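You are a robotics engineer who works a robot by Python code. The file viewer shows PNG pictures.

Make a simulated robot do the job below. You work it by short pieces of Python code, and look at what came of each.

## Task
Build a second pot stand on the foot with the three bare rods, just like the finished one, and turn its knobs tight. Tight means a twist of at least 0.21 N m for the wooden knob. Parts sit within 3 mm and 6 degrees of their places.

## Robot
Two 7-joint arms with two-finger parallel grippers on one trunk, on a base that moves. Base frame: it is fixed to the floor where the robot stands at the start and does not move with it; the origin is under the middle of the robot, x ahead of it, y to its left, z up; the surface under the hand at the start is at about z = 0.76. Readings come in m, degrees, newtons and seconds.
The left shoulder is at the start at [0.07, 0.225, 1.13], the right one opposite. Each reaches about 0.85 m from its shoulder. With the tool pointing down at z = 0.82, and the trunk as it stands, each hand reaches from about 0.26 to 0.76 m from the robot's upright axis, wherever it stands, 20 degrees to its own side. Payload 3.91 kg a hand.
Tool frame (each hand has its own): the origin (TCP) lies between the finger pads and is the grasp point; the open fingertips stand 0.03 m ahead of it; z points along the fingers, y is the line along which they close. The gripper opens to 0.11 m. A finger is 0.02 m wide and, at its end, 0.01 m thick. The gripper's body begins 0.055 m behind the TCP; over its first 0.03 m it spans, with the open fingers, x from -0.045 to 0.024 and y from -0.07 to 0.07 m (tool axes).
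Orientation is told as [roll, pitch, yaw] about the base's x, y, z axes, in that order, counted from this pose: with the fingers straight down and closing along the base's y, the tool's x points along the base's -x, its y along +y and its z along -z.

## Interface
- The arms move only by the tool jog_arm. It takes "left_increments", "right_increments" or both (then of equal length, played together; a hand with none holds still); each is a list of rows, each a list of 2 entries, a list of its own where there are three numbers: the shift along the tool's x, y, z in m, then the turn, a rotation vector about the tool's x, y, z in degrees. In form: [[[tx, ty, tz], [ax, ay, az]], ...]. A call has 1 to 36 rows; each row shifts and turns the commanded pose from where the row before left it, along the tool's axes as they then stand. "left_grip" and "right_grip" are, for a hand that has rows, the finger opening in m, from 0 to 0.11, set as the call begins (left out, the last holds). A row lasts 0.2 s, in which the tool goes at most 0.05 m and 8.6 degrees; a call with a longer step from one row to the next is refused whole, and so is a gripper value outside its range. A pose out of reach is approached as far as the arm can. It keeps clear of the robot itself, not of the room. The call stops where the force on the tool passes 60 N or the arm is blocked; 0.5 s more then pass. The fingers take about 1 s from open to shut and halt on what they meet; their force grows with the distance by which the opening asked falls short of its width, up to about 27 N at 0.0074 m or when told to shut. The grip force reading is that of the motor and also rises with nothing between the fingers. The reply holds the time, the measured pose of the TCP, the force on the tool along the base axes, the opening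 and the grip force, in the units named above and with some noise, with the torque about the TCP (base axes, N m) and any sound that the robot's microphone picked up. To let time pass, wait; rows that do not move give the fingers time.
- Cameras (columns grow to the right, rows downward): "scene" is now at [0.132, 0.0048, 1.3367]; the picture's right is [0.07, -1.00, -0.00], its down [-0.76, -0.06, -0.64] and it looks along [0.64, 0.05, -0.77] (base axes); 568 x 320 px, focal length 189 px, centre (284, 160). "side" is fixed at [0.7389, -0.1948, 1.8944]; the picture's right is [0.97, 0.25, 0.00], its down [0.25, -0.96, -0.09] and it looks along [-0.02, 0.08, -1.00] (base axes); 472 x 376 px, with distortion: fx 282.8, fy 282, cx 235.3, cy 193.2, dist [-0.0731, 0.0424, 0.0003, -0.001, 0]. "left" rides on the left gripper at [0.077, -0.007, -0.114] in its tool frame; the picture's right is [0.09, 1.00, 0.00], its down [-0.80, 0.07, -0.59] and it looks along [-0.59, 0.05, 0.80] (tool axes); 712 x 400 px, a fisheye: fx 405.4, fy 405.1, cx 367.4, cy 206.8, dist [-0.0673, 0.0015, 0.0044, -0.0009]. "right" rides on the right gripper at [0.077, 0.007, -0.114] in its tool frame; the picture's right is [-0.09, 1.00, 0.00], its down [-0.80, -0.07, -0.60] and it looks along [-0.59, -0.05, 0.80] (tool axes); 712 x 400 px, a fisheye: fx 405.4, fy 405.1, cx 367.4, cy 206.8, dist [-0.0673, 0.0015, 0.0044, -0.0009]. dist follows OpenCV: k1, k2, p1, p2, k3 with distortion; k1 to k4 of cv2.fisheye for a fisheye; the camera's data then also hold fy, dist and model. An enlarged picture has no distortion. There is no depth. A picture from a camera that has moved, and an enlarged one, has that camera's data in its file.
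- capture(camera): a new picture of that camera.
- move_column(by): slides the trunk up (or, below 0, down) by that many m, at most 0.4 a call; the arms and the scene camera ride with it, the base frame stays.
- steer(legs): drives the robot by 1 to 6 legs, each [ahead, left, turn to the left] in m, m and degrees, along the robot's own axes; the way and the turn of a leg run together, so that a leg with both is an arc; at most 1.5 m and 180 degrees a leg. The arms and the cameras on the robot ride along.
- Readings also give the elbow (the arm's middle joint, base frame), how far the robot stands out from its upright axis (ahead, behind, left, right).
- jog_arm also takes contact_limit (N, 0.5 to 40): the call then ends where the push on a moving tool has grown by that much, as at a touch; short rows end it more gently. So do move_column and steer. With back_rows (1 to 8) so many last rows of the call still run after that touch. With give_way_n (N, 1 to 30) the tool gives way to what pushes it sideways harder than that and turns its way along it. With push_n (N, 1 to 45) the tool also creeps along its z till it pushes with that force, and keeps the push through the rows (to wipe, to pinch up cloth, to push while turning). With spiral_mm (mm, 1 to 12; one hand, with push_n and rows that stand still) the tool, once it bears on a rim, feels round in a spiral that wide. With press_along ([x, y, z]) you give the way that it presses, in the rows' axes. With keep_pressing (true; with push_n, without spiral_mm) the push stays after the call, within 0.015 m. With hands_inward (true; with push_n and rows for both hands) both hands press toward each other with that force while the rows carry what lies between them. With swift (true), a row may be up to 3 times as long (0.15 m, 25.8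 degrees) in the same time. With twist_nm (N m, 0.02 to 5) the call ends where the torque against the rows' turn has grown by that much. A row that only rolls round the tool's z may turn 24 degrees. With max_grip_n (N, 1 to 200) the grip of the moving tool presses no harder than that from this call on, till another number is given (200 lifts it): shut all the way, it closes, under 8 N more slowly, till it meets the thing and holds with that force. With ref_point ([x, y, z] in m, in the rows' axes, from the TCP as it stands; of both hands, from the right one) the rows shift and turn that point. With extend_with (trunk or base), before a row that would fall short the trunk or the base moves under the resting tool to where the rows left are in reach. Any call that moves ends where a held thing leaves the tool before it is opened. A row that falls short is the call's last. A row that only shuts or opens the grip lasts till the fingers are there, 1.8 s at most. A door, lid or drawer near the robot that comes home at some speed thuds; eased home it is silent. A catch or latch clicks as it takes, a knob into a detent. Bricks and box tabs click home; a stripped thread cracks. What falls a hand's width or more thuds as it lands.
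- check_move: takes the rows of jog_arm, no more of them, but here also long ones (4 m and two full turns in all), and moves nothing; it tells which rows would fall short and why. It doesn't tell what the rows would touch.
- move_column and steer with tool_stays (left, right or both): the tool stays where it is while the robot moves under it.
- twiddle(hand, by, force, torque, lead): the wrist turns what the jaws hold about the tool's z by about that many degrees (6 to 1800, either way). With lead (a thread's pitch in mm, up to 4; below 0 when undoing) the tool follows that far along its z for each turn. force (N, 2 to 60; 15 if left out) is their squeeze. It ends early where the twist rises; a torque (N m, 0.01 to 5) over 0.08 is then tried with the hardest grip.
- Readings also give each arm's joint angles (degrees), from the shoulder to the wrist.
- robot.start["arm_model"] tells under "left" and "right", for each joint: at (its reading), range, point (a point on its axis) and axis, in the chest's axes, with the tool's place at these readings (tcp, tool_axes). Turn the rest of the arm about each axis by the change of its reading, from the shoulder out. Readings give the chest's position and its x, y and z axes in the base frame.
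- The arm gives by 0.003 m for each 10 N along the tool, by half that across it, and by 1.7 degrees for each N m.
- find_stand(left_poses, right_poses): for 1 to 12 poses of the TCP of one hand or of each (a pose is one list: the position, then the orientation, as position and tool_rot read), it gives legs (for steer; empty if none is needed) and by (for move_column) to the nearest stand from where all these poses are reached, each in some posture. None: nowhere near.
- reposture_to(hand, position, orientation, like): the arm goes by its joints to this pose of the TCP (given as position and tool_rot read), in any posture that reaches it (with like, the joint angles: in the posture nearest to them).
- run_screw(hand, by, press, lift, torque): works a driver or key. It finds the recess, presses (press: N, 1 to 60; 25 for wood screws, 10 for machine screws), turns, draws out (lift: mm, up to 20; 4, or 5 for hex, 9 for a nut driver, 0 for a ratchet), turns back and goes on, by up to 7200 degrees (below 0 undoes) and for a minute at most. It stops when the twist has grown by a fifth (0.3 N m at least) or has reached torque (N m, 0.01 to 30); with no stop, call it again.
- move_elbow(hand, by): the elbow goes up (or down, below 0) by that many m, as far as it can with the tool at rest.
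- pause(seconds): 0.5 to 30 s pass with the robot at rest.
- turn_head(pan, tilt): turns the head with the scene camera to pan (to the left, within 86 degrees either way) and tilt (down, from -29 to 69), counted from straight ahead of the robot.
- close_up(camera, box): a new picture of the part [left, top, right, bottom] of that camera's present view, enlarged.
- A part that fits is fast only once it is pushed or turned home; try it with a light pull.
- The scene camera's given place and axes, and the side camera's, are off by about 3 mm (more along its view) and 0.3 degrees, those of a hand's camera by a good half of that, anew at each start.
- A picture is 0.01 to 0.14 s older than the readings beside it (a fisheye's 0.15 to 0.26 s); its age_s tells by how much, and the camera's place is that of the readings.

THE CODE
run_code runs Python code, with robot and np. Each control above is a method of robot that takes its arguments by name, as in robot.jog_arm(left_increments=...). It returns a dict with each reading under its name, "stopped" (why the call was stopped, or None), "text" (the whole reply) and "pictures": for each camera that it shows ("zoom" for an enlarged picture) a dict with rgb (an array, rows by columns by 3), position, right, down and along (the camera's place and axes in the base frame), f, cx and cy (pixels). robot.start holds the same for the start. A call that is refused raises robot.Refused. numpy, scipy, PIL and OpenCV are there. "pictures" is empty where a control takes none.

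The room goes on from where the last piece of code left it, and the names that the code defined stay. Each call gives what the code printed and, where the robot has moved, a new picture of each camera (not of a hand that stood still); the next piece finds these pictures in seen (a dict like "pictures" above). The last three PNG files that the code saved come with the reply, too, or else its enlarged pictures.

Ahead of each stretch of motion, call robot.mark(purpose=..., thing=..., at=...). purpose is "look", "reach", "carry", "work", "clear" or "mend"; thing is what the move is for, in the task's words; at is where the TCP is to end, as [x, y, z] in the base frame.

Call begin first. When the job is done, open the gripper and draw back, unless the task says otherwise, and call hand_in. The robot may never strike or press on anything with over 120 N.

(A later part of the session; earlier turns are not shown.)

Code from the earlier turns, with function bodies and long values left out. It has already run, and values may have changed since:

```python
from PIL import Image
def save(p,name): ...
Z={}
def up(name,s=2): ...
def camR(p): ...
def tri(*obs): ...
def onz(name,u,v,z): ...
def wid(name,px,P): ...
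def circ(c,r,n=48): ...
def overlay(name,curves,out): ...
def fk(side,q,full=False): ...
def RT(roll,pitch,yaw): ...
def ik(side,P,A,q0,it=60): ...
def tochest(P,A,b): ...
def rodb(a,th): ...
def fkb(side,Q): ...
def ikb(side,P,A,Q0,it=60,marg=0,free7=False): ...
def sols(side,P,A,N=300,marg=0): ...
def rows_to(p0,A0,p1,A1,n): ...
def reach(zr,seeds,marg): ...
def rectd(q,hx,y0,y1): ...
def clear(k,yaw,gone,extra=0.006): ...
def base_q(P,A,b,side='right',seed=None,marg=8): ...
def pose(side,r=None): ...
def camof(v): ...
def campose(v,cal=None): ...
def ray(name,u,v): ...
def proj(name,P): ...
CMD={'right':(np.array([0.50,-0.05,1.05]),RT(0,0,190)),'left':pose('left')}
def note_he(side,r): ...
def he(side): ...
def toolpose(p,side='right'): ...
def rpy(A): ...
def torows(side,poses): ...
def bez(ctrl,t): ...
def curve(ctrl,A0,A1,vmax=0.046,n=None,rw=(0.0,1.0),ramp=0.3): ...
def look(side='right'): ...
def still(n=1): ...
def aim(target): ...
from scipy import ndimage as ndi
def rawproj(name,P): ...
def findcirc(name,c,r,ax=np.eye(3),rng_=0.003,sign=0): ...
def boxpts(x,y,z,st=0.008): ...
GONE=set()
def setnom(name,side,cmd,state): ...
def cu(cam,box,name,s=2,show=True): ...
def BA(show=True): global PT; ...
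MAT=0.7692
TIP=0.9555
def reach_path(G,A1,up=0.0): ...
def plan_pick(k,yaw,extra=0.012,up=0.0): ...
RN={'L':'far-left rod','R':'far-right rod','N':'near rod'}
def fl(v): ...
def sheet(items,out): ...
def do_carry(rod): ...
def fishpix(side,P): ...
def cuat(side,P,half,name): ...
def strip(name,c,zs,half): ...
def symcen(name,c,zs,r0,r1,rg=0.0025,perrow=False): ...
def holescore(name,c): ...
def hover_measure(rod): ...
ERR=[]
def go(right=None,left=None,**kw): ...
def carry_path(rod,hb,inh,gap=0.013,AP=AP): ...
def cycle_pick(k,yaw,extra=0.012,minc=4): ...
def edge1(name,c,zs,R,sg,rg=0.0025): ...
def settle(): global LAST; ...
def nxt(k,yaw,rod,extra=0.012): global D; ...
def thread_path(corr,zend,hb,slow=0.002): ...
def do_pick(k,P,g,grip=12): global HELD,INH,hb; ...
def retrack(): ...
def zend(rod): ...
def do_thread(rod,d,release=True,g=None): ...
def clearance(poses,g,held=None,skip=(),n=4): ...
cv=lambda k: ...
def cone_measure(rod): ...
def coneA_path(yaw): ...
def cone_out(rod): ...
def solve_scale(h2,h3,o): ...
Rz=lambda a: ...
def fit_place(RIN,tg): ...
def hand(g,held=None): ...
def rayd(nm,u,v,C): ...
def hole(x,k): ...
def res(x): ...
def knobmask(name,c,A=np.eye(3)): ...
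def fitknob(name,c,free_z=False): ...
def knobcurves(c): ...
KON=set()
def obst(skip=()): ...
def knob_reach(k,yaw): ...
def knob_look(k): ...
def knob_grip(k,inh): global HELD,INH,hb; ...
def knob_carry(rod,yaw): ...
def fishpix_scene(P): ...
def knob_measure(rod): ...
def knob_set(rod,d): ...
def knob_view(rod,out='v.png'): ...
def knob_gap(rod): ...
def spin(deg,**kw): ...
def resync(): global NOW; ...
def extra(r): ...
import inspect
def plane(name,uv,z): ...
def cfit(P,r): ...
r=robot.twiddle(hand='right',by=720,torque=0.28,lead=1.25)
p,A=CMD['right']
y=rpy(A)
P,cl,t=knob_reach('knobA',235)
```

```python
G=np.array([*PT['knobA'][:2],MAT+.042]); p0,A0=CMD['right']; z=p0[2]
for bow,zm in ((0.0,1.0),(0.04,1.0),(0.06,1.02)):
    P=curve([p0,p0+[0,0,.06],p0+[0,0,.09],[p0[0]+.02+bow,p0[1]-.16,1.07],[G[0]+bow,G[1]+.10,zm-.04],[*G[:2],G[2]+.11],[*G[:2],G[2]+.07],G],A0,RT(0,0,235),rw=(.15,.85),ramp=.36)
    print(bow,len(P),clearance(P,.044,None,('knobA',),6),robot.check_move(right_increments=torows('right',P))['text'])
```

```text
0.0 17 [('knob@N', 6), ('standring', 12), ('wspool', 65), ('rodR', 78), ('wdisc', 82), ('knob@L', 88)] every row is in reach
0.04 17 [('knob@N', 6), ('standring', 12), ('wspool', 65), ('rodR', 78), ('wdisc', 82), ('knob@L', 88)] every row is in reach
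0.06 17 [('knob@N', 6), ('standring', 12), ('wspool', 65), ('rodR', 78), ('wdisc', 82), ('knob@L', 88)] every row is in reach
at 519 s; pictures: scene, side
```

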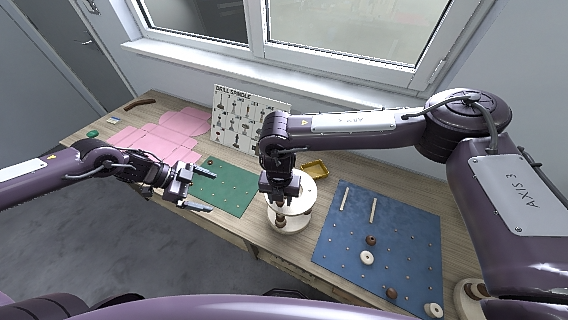

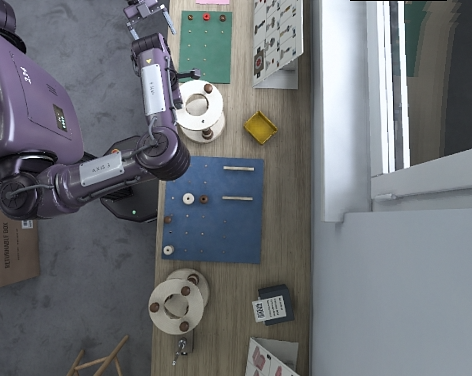

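```python
bow,zm=0.025,1.0
P=curve([p0,p0+[0,0,.06],p0+[0,0,.09],[p0[0]+.02+bow,p0[1]-.16,1.07],[G[0]+bow,G[1]+.10,zm-.04],[*G[:2],G[2]+.12],[*G[:2],G[2]+.08],G],A0,RT(0,0,235),rw=(.15,.8),ramp=.36)
cl=clearance(P,.044,None,(),6); t=robot.check_move(right_increments=torows('right',P))['text']; print(len(P),cl,t)
for q,A_ in P[-6:]: print(q.round(4))
if t=='every row is in reach' and cl[0][1]>=4:
    robot.mark(purpose='reach',thing='wooden knob',at=fl(G))
    r=go(P); settle(); INH=knob_look('knobA')
```

```text
17 [('knob@N', 6), ('knobA', 7), ('standring', 12), ('wspool', 65), ('rodR', 78), ('wdisc', 82)] every row is in reach
[ 0.4896 -0.2283  0.9237]
[ 0.4875 -0.2561  0.8934]
[ 0.4856 -0.2695  0.8609]
[ 0.4851 -0.2725  0.834 ]
[ 0.485  -0.2727  0.817 ]
[ 0.485  -0.2727  0.8112]
t 523.5 right err [-2.8  1.1 -1.3] pos [ 0.4822 -0.2716  0.8099] [  -0.21    0.17 -124.97] F [-0.1, 0.4, -0.5] gap 0.0445 0.0 q [  68.   84. -126.  123.  -37.  -30.  -86.]
knob in tool [ 1.07  2.64 41.03] free z [15.08  1.68  4.55]
at 524 s; pictures: scene, right, side, v.png
```

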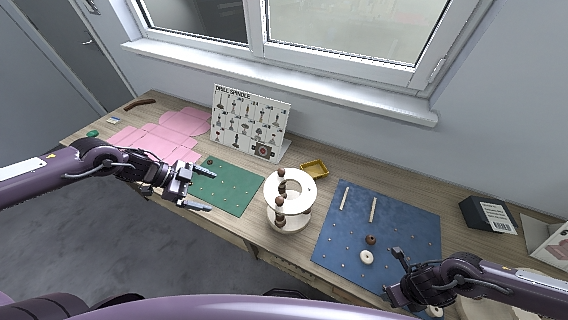

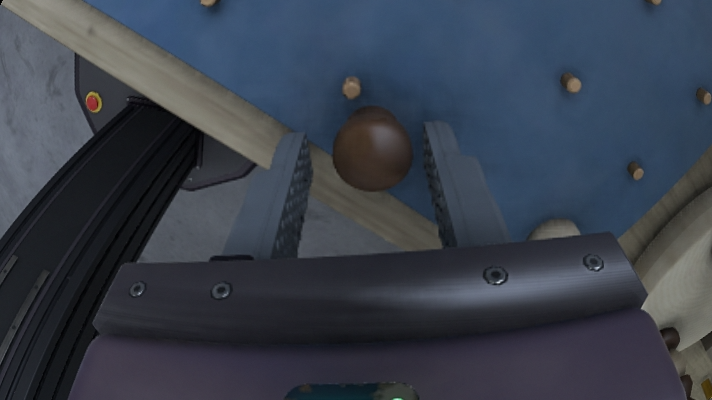

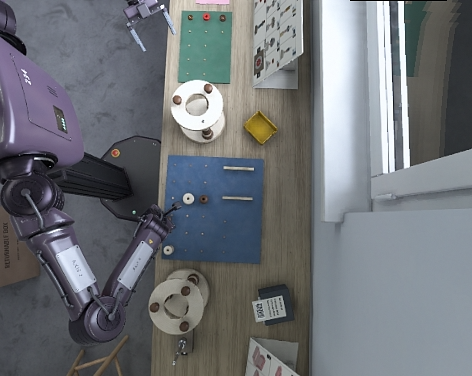

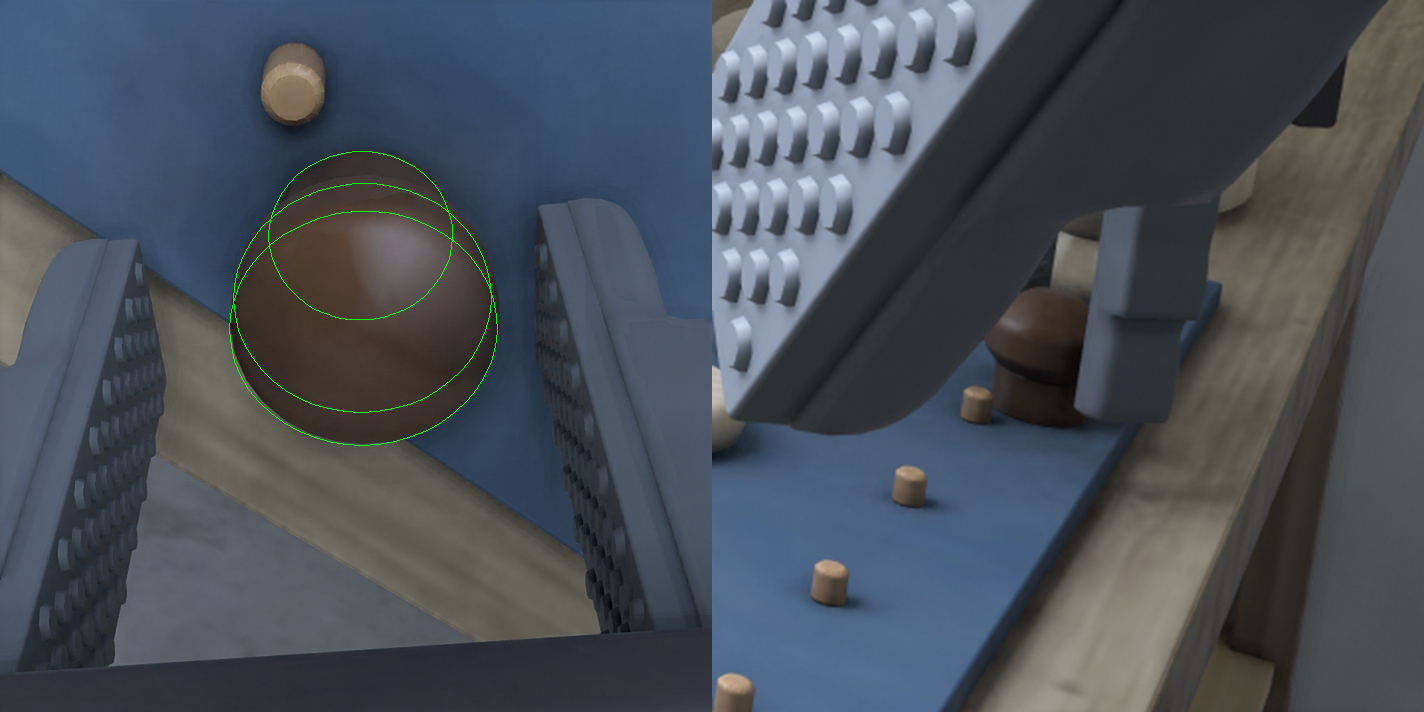

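```python
print([ (e*1e3).round(1) for e in ERR[-3:]])
p,A=CMD['right']; q=p+A@[0.0005,0.0019,0]
r=go([((p+q)/2,A)]+[(q,A)]*5,right_grip=0.0,max_grip_n=15)
if r['right_finger_gap']>0.031 or r['right_grip_force']<8: r=go(still(),right_grip=0.0)
INH=knob_look('knobA'); hb=INH[2]; HELD='knobA'; GONE.add('knobA')
```

```text
[array([-2.4,  0.8, -1.4])]
t 525.6 right err [-1.3  1.1 -1.9] pos [ 0.4856 -0.2723  0.8093] [  -0.06    0.25 -125.02] F [0.6, 0.0, -0.7] gap 0.0287 15.8 q [  68.   84. -126.  123.  -38.  -29.  -86.]
  > left_mean force : [-0.04, -0.06, -0.18]
  > right_mean force : [-0.11, -0.01, 0.03]
knob in tool [-0.52  0.11 40.82] free z [-0.45  0.11 40.65]
at 526 s; pictures: scene, right, side, v.png
```

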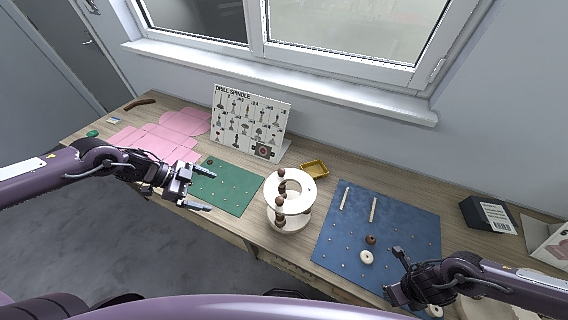

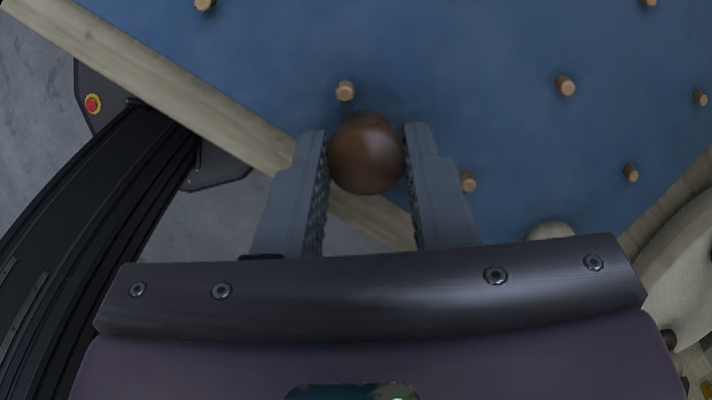

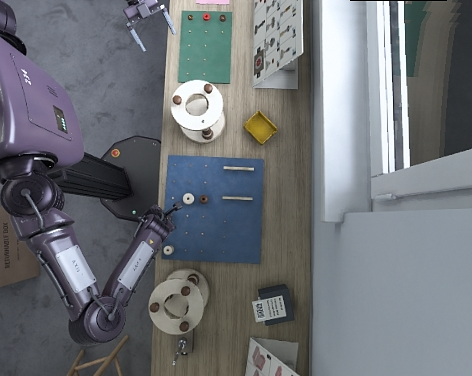

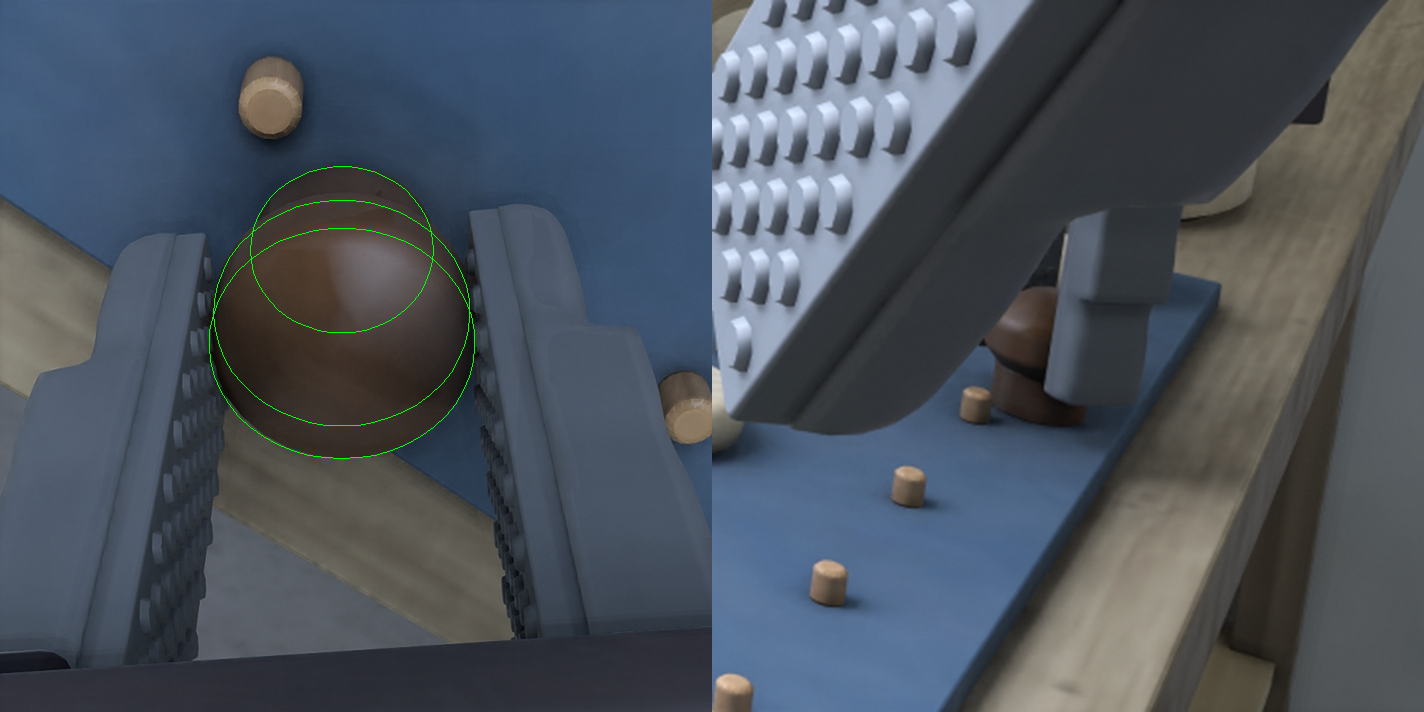

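```python
print([ (e*1e3).round(1) for e in ERR[-3:]])
ok=knob_carry('R',235)
if ok: D=knob_measure('R')
```

```text
[array([-2.4,  0.8, -1.4]), array([-0.7,  1.1, -2. ])]
19 [('rodR', 5), ('standring', 13), ('wspool', 68), ('knob@N', 69), ('knob@L', 74)] every row is in reach
t 530.3 right err [-1.9  0.2  0.6] pos [0.5488 0.0975 1.002 ] [   0.01    0.21 -124.95] F [0.2, 0.3, 0.0] gap 0.0287 16.1 q [ 105.   18. -116.   96.  -67.   12.  -34.]
left d -0.2 [0.71 0.7  0.  ] 0.0036000000000000003 0.0108 scene d -0.8 [-0.39  0.92  0.  ] 0.00455 0.011300000000000001 -> shift [ 0.41 -0.7 ]
at 531 s; pictures: scene, right, side, v.png
```

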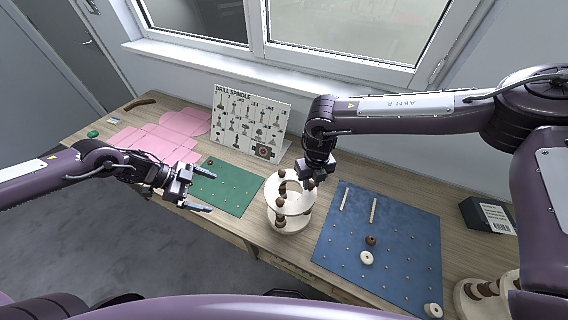

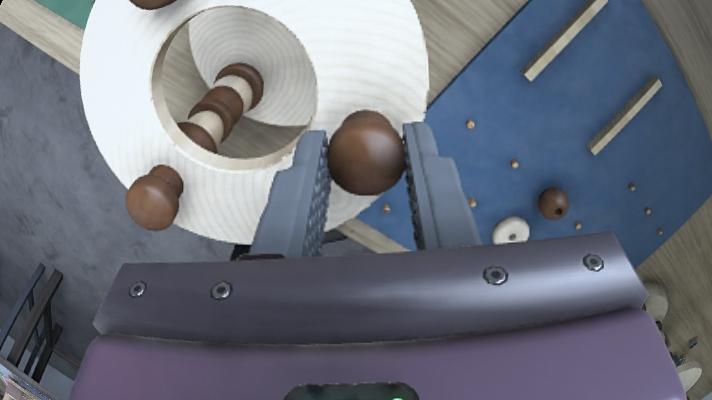

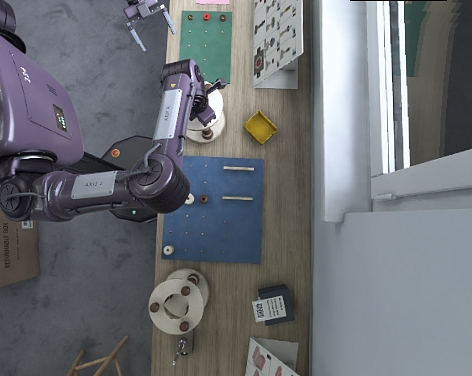

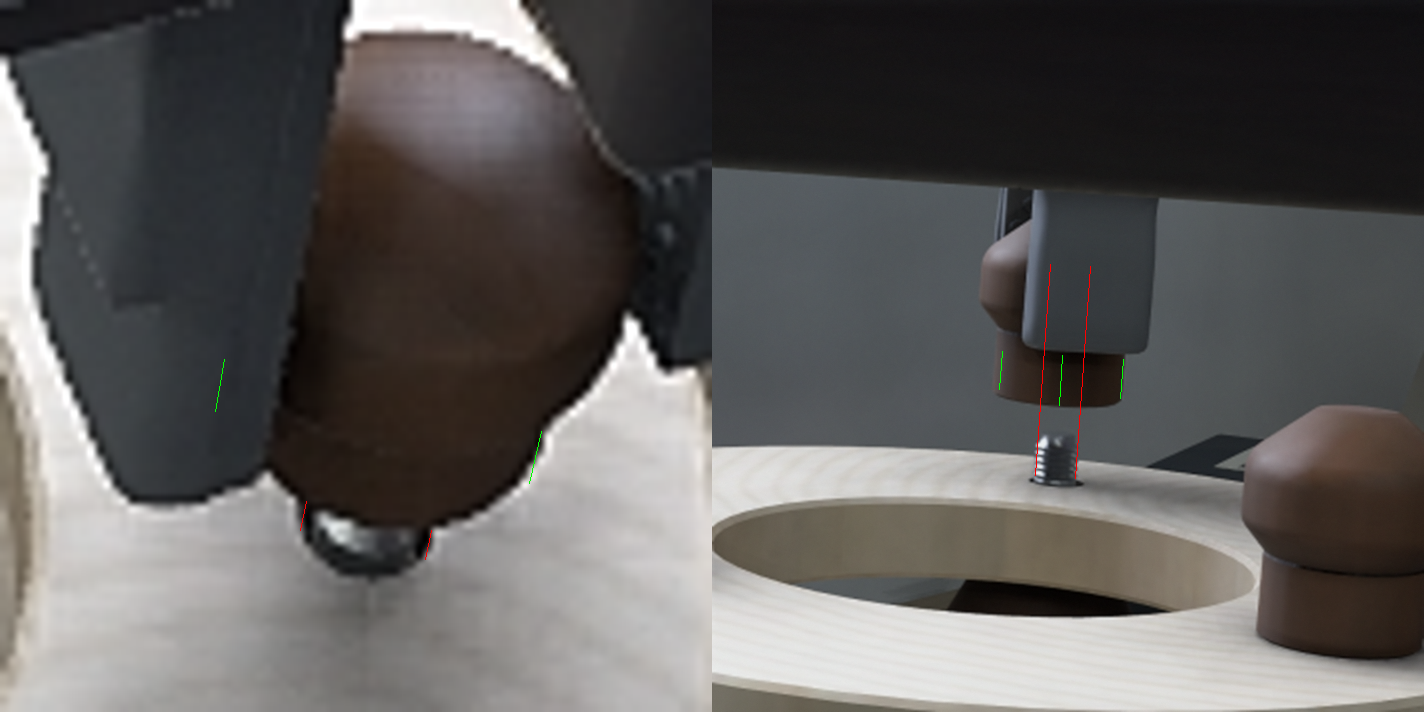

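```python
T_=PT['tipR']; p,A=CMD['right']; zb=p[2]-hb
im=np.asarray(Z['ch2']['rgb']).astype(float).mean(2)
kn=[];ho=[]
for x in range(440,528,3):
    col=ndi.gaussian_filter1d(im[440:560,x],3,order=1); kn.append((x+.5,440+np.argmax(col)+.5))
for x in range(272,300,3):
    col=ndi.gaussian_filter1d(im[450:560,x],3,order=1); kn.append((x+.5,450+np.argmax(col)+.5))
for x in range(312,428,3):
    col=ndi.gaussian_filter1d(im[535:600,x],3,order=1); ho.append((x+.5,535+np.argmax(col)+.5))
kn=np.array(kn);ho=np.array(ho)
ck,e1=cfit(plane('ch2',kn,zb),.0114); ch_,e2=cfit(plane('ch2',ho,.9465),.0047)
o=campose('ch2')[0]; w=(T_-o)[:2]; w/=np.linalg.norm(w); u=np.array([-w[1],w[0]])
print(ck,e1,ch_,e2,'d along u',(ch_-ck)@u*1e3,u,(ch_-ck)@w*1e3)
# left camera profiles
cuat('left',[*T_[:2],TIP+.003],20,'lh')
o=campose('lh')[0]; w2=(T_-o)[:2]; w2/=np.linalg.norm(w2); u2=np.array([0.71,0.70,0]); u2=np.array([-w2[1],w2[0],0]); print(u2)
iml=np.asarray(Z['lh']['rgb']).astype(float)
def prof(z0,z1,ss):
    S=0
    for z in np.linspace(z0,z1,20):
        uv=rawproj('lh',np.array([*T_[:2],z])+ss[:,None]*u2); S=S+np.stack([ndi.map_coordinates(iml[...,k],[uv[:,1]-.5,uv[:,0]-.5],order=1) for k in range(3)],1)/20
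    return S
ss=np.arange(-.015,.015,.00005)
S=prof(zb+.002,zb+.008,ss); g=np.abs(ndi.gaussian_filter1d(S[:,2]-S[:,0]+0.5*S[:,2],2,order=1)); a=ss[np.argmax(g*(ss<-.009))]; b=ss[np.argmax(g*(ss>.009))]; print('knob',a,b,(a+b)/2)
S=prof(.9505,.953,ss).mean(1); g=np.abs(ndi.gaussian_filter1d(S,2,order=1)); print([(round(s*1e3,2),int(v)) for s,v in zip(ss[200:400:3],S[200:400:3])])
sheet([('ch2',[(circ([*ck,zb],.0114),'lime'),(circ([*ch_,.9465],.0047),'red')]),('lh',[(np.array([[*(T_+s*u2)[:2],z] for z in (.9465,zb+.009)]),c) for s,c in ((a,'lime'),(b,'lime'),((a+b)/2-.0046,'red'),((a+b)/2+.0046,'red'))])],'v.png')
```

```text
[0.55181132 0.0986013 ] 0.00025558343136042024 [0.5498281  0.09733969] 0.00011921750760506121 d along u -0.39564492026925996 [-0.38706007  0.9220545 ] -2.31695429830304
[0.71061941 0.70357662 0.        ]
knob -0.010700000000000025 0.012049999999999839 0.0006749999999999066
[(np.float64(-5.0), 88), (np.float64(-4.85), 88), (np.float64(-4.7), 88), (np.float64(-4.55), 88), (np.float64(-4.4), 89), (np.float64(-4.25), 89), (np.float64(-4.1), 87), (np.float64(-3.95), 84), (np.float64(-3.8), 78), (np.float64(-3.65), 73), (np.float64(-3.5), 70), (np.float64(-3.35), 69), (np.float64(-3.2), 68), (np.float64(-3.05), 67), (np.float64(-2.9), 65), (np.float64(-2.75), 60), (np.float64(-2.6), 55), (np.float64(-2.45), 50), (np.float64(-2.3), 46), (np.float64(-2.15), 44), (np.float64(-2.0), 43), (np.float64(-1.85), 42), (np.float64(-1.7), 41), (np.float64(-1.55), 41), (np.float64(-1.4), 40), (np.float64(-1.25), 39), (np.float64(-1.1), 39), (np.float64(-0.95), 38), (np.float64(-0.8), 38), (np.float64(-0.65), 38), (np.float64(-0.5), 37), (np.float64(-0.35), 36), (np.float64(-0.2), 36), (np.float64(-0.05), 36), (np.float64(0.1), 35), (np.float64(0.25), 34), (np.float64(0.4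), 34), (np.float64(0.55), 34), (np.float64(0.7), 34), (np.float64(0.85), 35), (np.float64(1.0), 36), (np.float64(1.15), 37), (np.float64(1.3), 40), (np.float64(1.45), 45), (np.float64(1.6), 52), (np.float64(1.75), 58), (np.float64(1.9), 66), (np.float64(2.05), 80), (np.float64(2.2), 102), (np.float64(2.35), 125), (np.float64(2.5), 144), (np.float64(2.65), 157), (np.float64(2.8), 166), (np.float64(2.95), 170), (np.float64(3.1), 172), (np.float64(3.25), 168), (np.float64(3.4), 156), (np.float64(3.55), 138), (np.float64(3.7), 119), (np.float64(3.85), 104), (np.float64(4.0), 96), (np.float64(4.15), 93), (np.float64(4.3), 93), (np.float64(4.45), 94), (np.float64(4.6), 94), (np.float64(4.75), 94), (np.float64(4.9), 93)]
at 531 s; pictures: v.png
```

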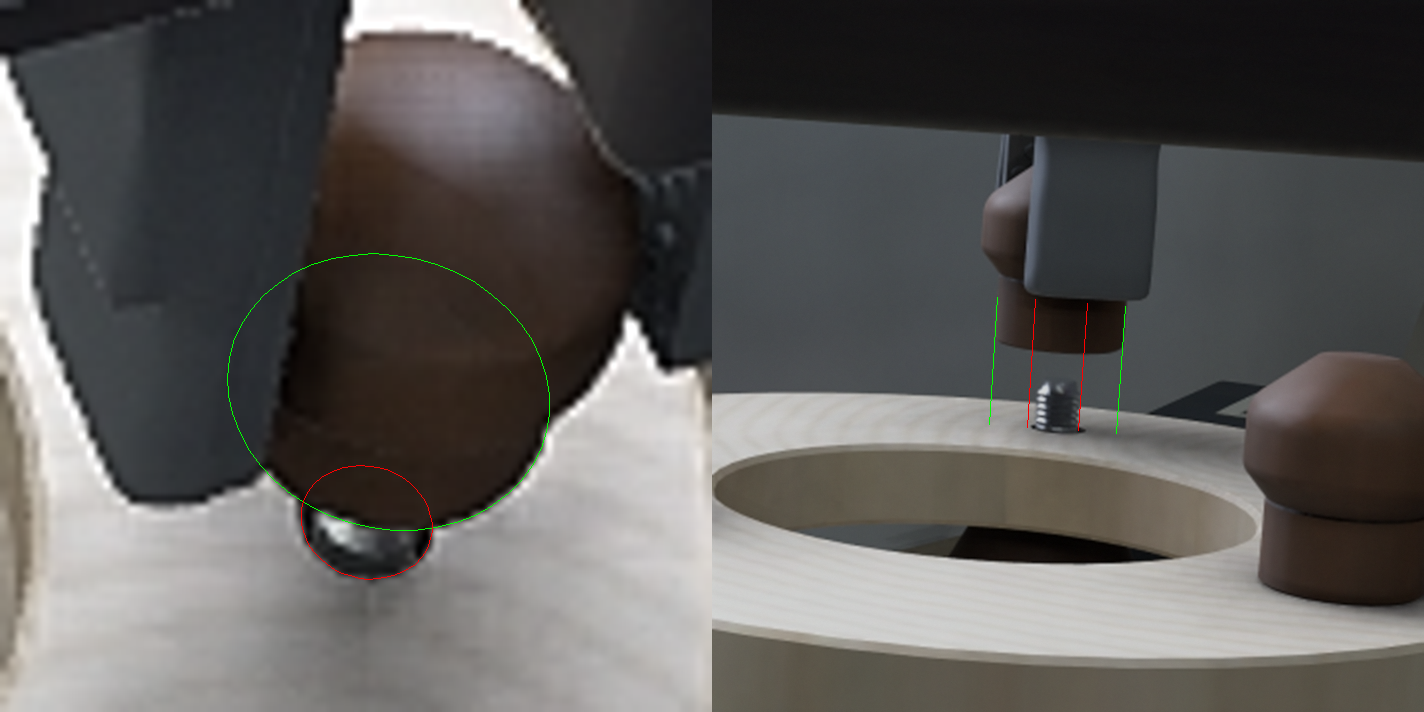

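```python
D=np.array([-0.0002,-0.0007])
r=knob_set('R',D)
print(knob_gap('R'))
```

```text
t 533.0 right err [-1.5  0.1  4.7] pos [0.5489 0.0966 0.9925] [   0.01    0.31 -125.02] F [-0.5, 0.0, -0.4] gap 0.0287 16.3 q [ 104.   18. -116.   96.  -67.   11.  -35.]
STOPPED stopped in row 8 (right hand): the force on the tool changed by as much as was asked; the commanded pose now lies on the row's line, as far along as the tool got
  > stopped in row 8 (right hand) : the force on the tool changed by as much as was asked; the commanded pose now lies on the row's line, as far along as the tool got
CMD reset [0.5505 0.0966 0.992 ]
knob bottom below tip mm 4.3 [0.04, 0.02, 0.02]
0.9517
at 533 s; pictures: scene, right, side, v.png
```

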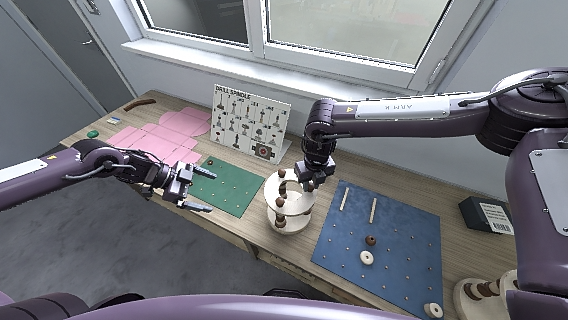

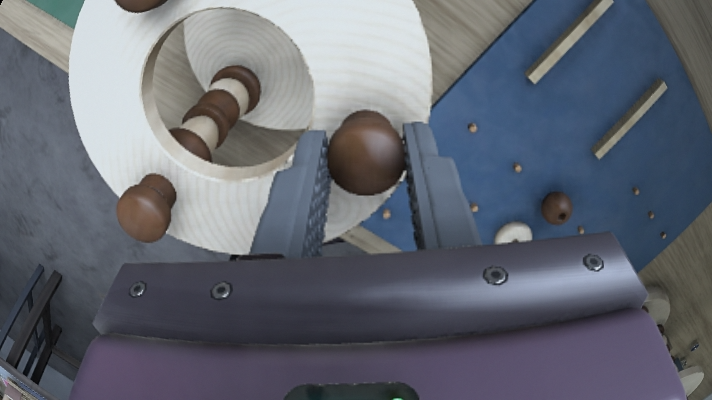

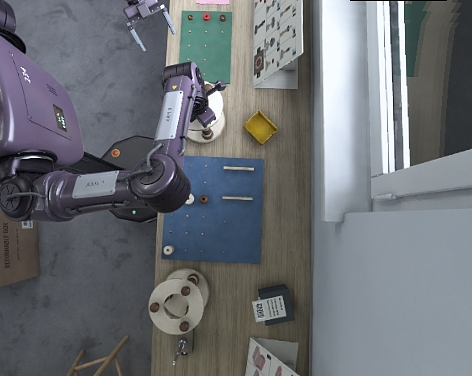

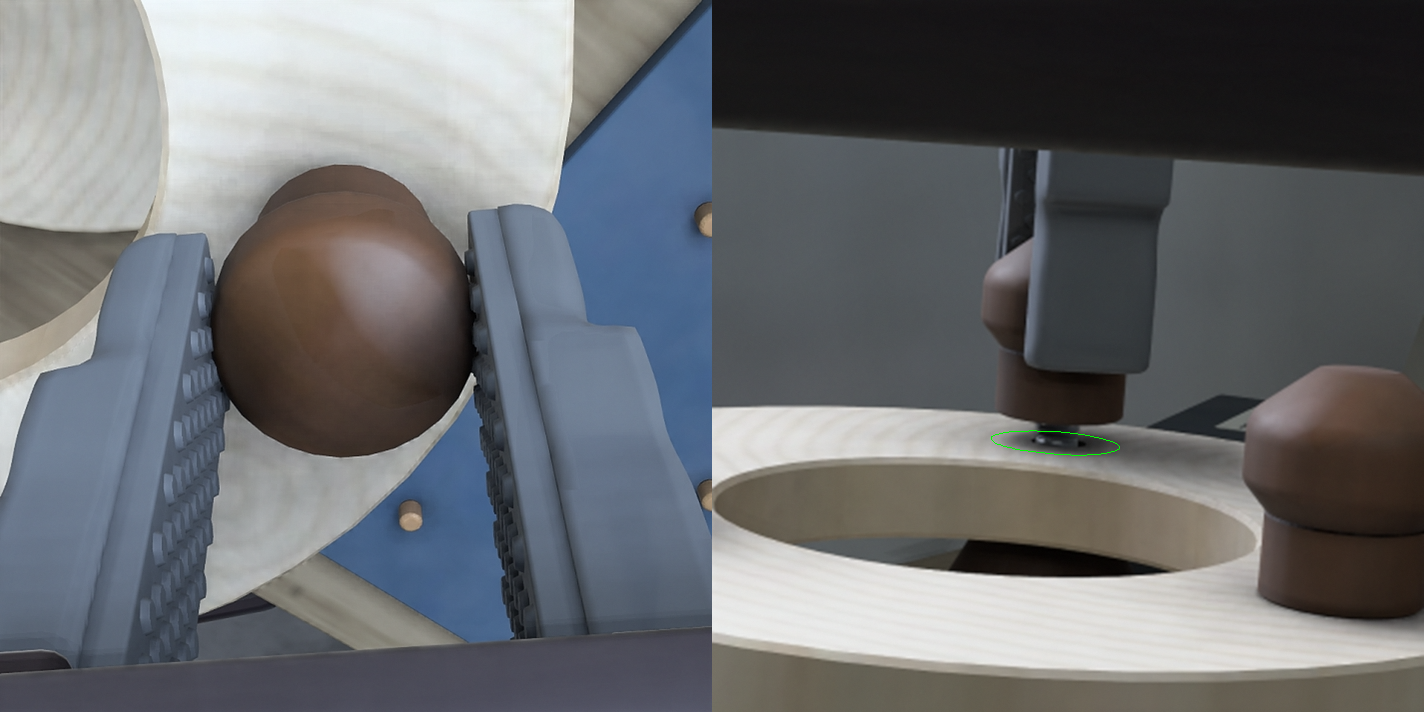

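```python
p,A=CMD['right']; P=[(p,A@Rz(22*(i+1))) for i in range(6)]
t=robot.check_move(right_increments=torows('right',P))['text']; print(t)
if t=='every row is in reach':
    robot.mark(purpose='work',thing='wooden knob on the '+RN['R'],at=fl(p-[0,0,.005]))
    r=spin(132,push_n=3); extra(r); print(r['right_wrist_torque'],knob_gap('R')); knob_view('R')
```

```text
every row is in reach
t 534.8 right err [-0.7  1.2  0.1] pos [0.5498 0.0978 0.9921] [ -0.12  -0.16 102.66] F [-0.3, 2.6, 1.5] gap 0.0287 15.9 q [ 89.  22. -97.  92. -82.  -1.  91.]
[0.05, 0.03, 0.02] 0.9515
at 535 s; pictures: scene, right, side, v.png
```

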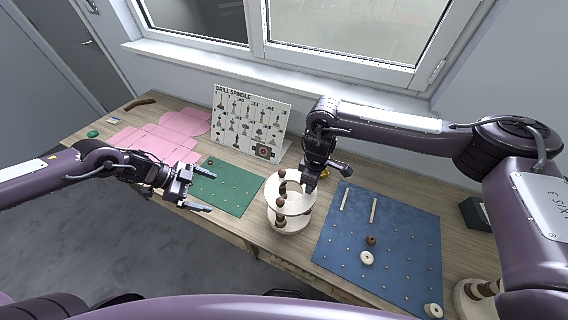

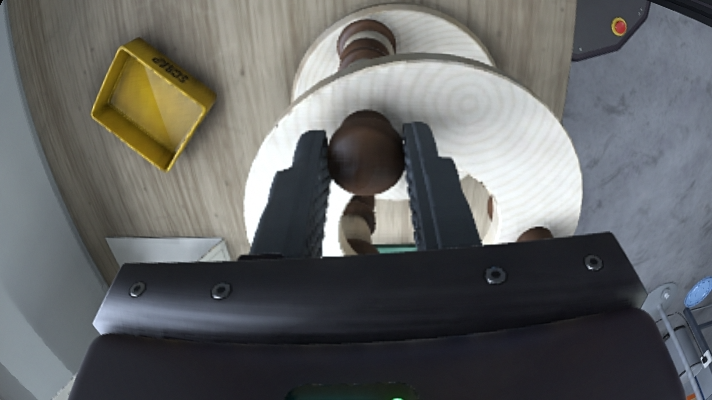

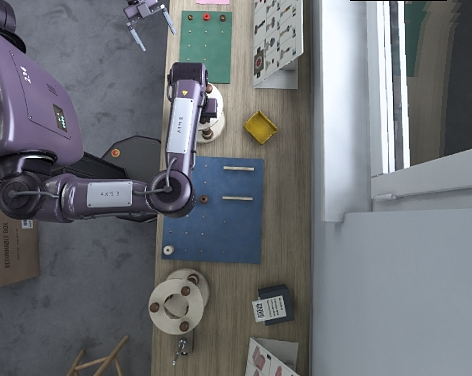

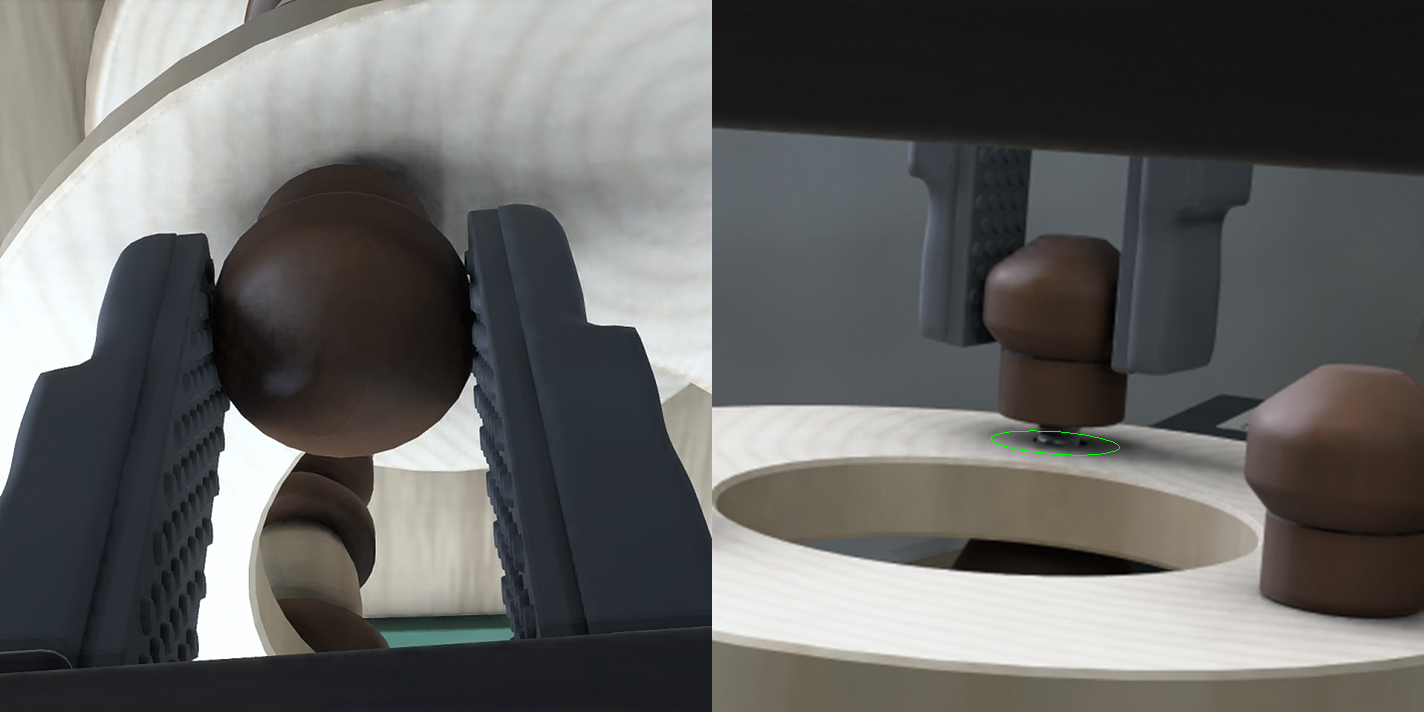

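```python
r=robot.twiddle(hand='right',by=1800,torque=0.28,lead=1.25); LAST=r
print(r['stopped']); print([l for l in r['text'].split('\n') if not l.startswith('left')]); print(knob_gap('R')); knob_view('R')
```

```text
None
['time: 602.8', 'right_position: [0.5511, 0.0975, 0.9882]', 'right_tool_rot: [-0.1, -0.2, 42.9]', 'right_contact_force: [-0.9, -0.4, 0.3]', 'right_mean force: [-0.35, -0.08, 0.0]', 'right_wrist_torque: [-0.02, 0.04, 0.0]', 'right_finger_gap: 0.0444', 'right_grip_force: 0.0', 'right_joint angles: [87.3, 22.0, -94.9, 91.1, -84.0, -2.8, 150.2]', 'right_elbow: [0.5969, -0.1867, 1.2842]', 'trunk travel left (down, up): [-0.797, 0.143]', 'robot x, y, heading: [0.1239, -0.1204, 33.7]', 'stands out: [0.53, 0.265, 0.591, 0.382]', 'chest position: [0.1254, -0.1141, 1.2999]', 'chest axes: [[0.8309, 0.5565, -0.0038], [-0.5565, 0.8309, -0.0015], [0.0023, 0.0034, 1.0]]', 'head pan, tilt: [4.2, 49.8]', 'fingers rolled: 1140.0', 'strokes: 7']
0.9465
at 603 s; pictures: scene, right, side, v.png
```

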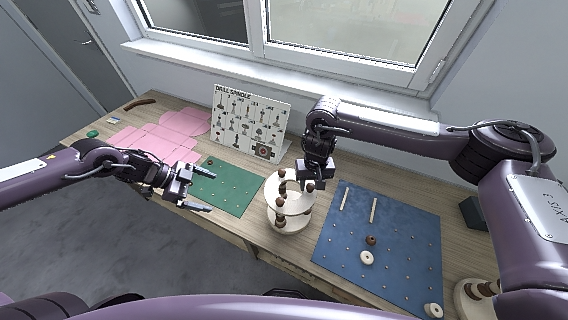

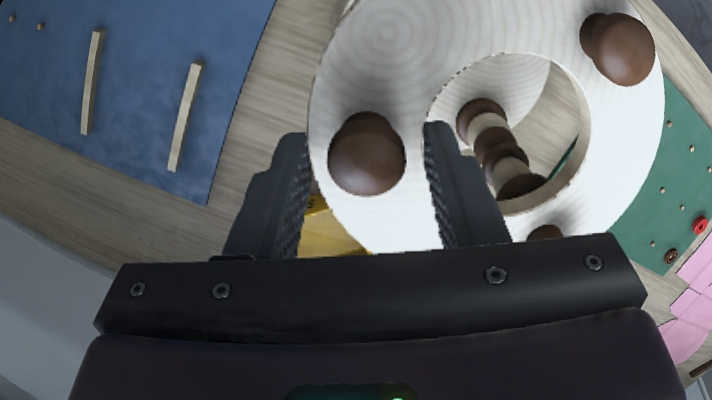

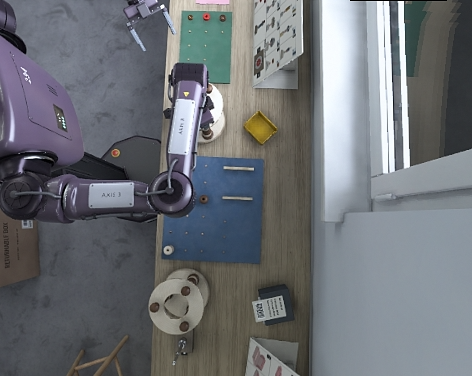

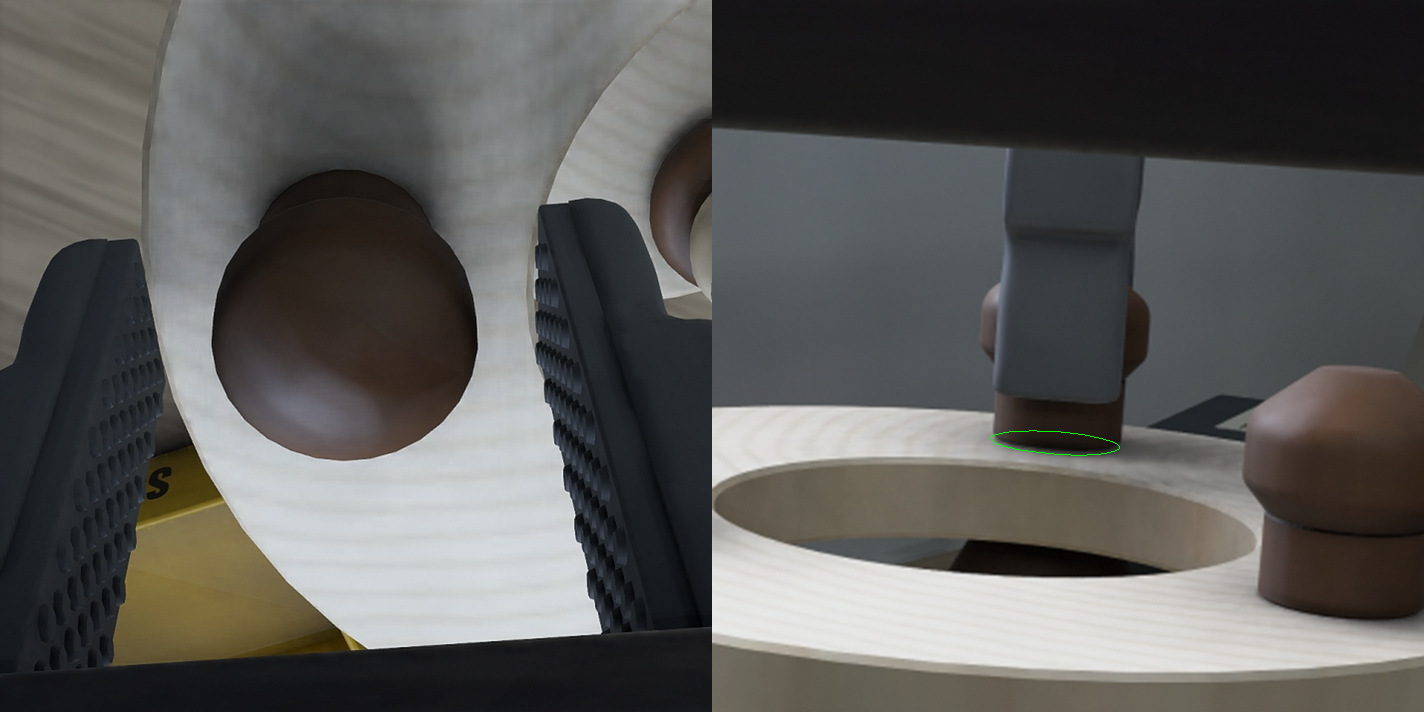

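```python
r=robot.twiddle(hand='right',by=720,torque=0.28,lead=1.25); LAST=r
print(r['stopped']); print([l for l in r['text'].split('\n') if not l.startswith('left')]); print([knob_gap(k) for k in 'NLR']); knob_view('R')
```

```text
the twist at the wrist rose to the torque asked for
['time: 634.8', 'right_position: [0.5499, 0.0971, 0.9886]', 'right_tool_rot: [0.0, 0.9, -143.8]', 'right_contact_force: [-0.2, -0.4, 0.4]', 'right_mean force: [0.0, 0.22, -0.67]', 'right_wrist_torque: [-0.01, -0.02, -0.02]', 'right_finger_gap: 0.0445', 'right_grip_force: 0.1', 'right_joint angles: [95.8, 21.2, -106.0, 94.2, -75.3, 3.4, -19.5]', 'right_elbow: [0.5941, -0.1816, 1.3231]', 'trunk travel left (down, up): [-0.796, 0.144]', 'robot x, y, heading: [0.1238, -0.1204, 33.7]', 'stands out: [0.576, 0.265, 0.591, 0.383]', 'chest position: [0.1253, -0.1142, 1.2999]', 'chest axes: [[0.8309, 0.5565, -0.0038], [-0.5565, 0.8309, -0.0015], [0.0023, 0.0034, 1.0]]', 'head pan, tilt: [4.2, 49.8]', 'fingers rolled: 184.0', 'strokes: 4', 'stopped: the twist at the wrist rose to the torque asked for']
[np.float64(0.9464), np.float64(0.9468), np.float64(0.9468)]
at 635 s; pictures: scene, right, side, v.png
```

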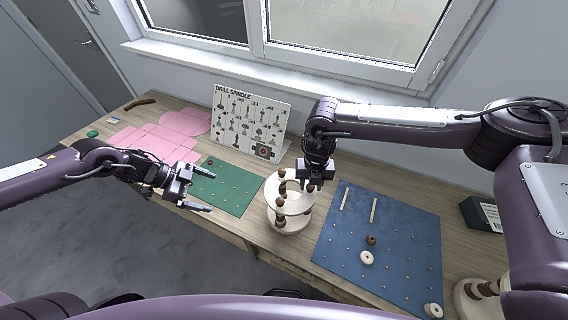

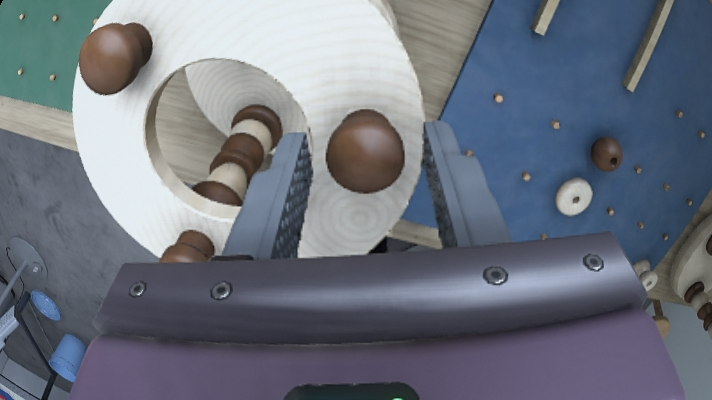

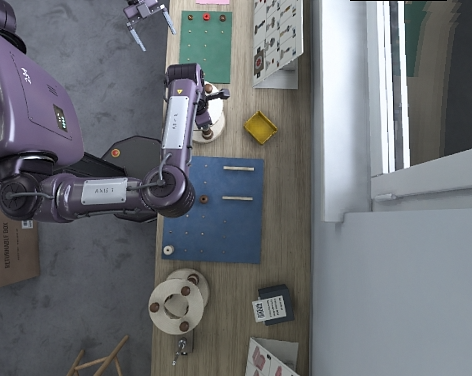

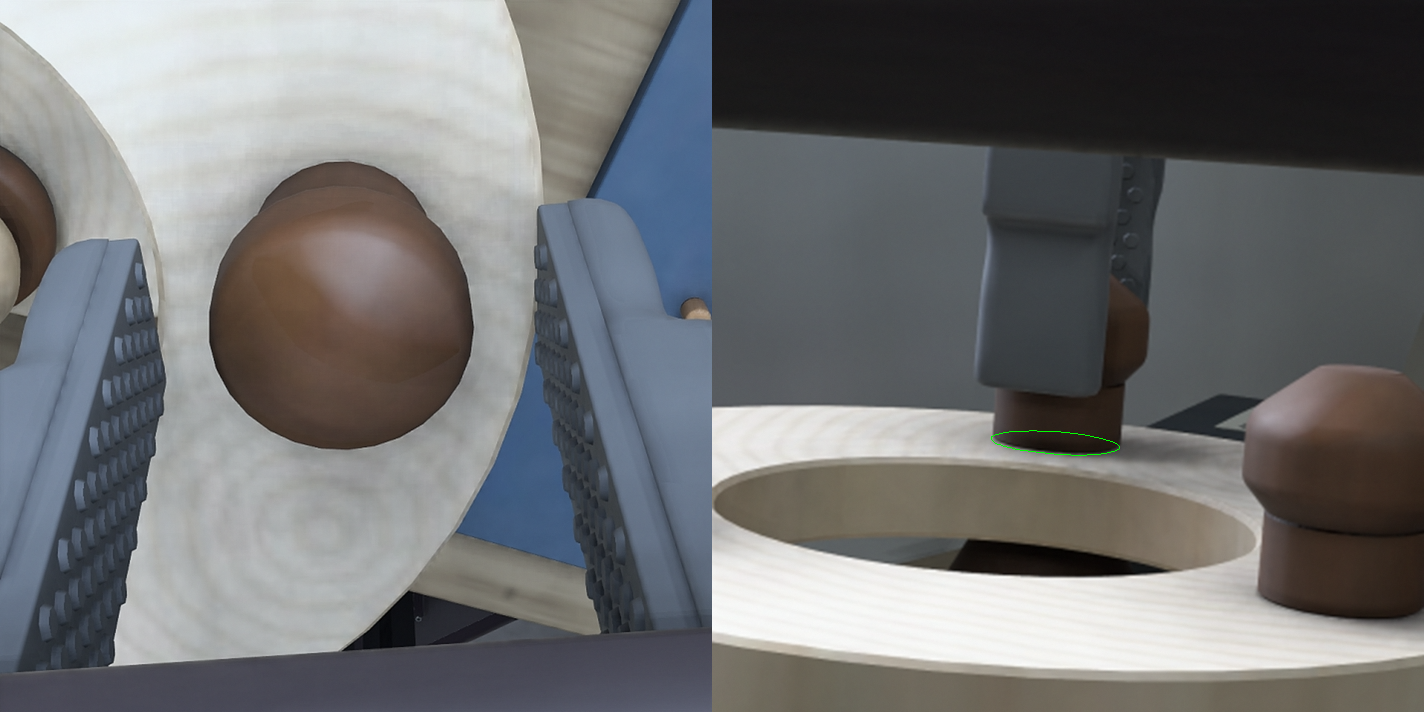

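```python
resync(); KON.add('R'); HELD=None
p0,A0=CMD['right']; E=np.array([0.56,-0.06,1.07])
P=curve([p0,p0+[0,0,.06],p0+[0,0,.09],[0.555,0.03,1.075],E],A0,RT(0,0,rpy(A0)[2]),rw=(.15,.85),ramp=.36)
cl=clearance(P,.044,None,(),5); t=robot.check_move(right_increments=torows('right',P))['text']; print(len(P),cl,t)
if t=='every row is in reach' and cl[0][1]>=4:
    robot.mark(purpose='clear',thing='second pot stand',at=fl(E))
    r=go(P)
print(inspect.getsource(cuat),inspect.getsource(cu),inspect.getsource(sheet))
```

```text
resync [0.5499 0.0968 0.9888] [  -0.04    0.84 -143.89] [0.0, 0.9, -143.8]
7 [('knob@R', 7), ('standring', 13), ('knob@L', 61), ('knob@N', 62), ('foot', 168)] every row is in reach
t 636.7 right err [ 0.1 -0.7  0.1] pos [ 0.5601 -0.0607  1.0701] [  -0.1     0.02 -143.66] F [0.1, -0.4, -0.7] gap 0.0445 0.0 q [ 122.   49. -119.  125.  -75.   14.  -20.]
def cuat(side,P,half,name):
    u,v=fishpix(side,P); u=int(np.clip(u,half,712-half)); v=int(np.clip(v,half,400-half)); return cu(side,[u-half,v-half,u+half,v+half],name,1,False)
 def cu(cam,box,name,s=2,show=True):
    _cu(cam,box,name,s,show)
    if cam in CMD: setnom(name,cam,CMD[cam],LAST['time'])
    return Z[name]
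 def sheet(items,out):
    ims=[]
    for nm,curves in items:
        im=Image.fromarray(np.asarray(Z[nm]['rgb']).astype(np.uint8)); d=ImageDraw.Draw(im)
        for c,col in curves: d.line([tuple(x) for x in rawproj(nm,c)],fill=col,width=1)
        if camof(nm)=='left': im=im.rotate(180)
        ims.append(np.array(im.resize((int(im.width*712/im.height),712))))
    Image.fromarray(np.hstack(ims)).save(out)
at 637 s; pictures: scene, right, side
```

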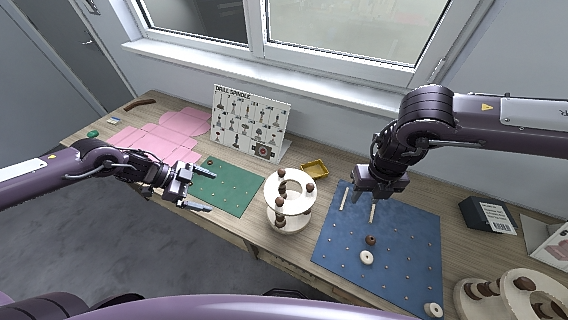

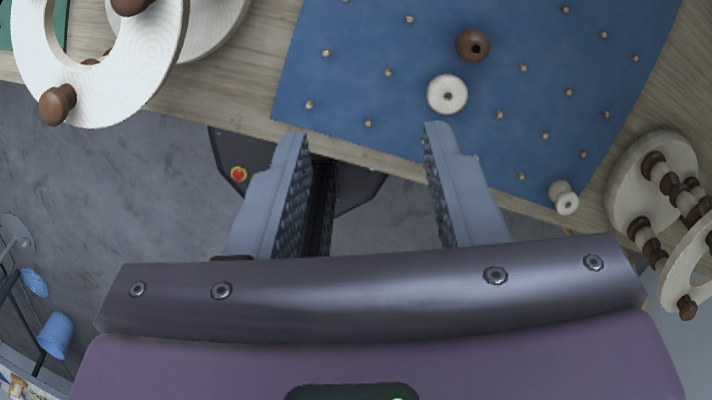

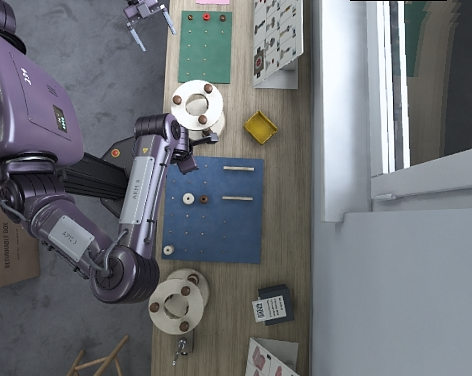

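```python
cuat('left',[0.511,0.150,0.875],150,'f1'); cu('right',[590,115,712,335],'f2',1,False)
sheet([('f1',[]),('f2',[])],'v.png')
cu('scene',[245,155,335,245],'f3',1,False); cu('scene',[445,245,568,320],'f4',1,False)
sheet([('f3',[]),('f4',[])],'v2.png')
a=np.asarray(robot.start['pictures']['side']['rgb']).astype(np.uint8); b=np.asarray(robot.capture(camera='side')['pictures']['side']['rgb']).astype(np.uint8)
Image.fromarray(np.hstack([a[:,130:330],b[:,130:330]])).resize((1200,1128),Image.BICUBIC).save('v3.png')
print([knob_gap(k) for k in 'NLR'])
```

```text
[np.float64(0.9459), np.float64(0.9464), np.float64(0.9464)]
at 637 s; pictures: v.png, v3.png
```

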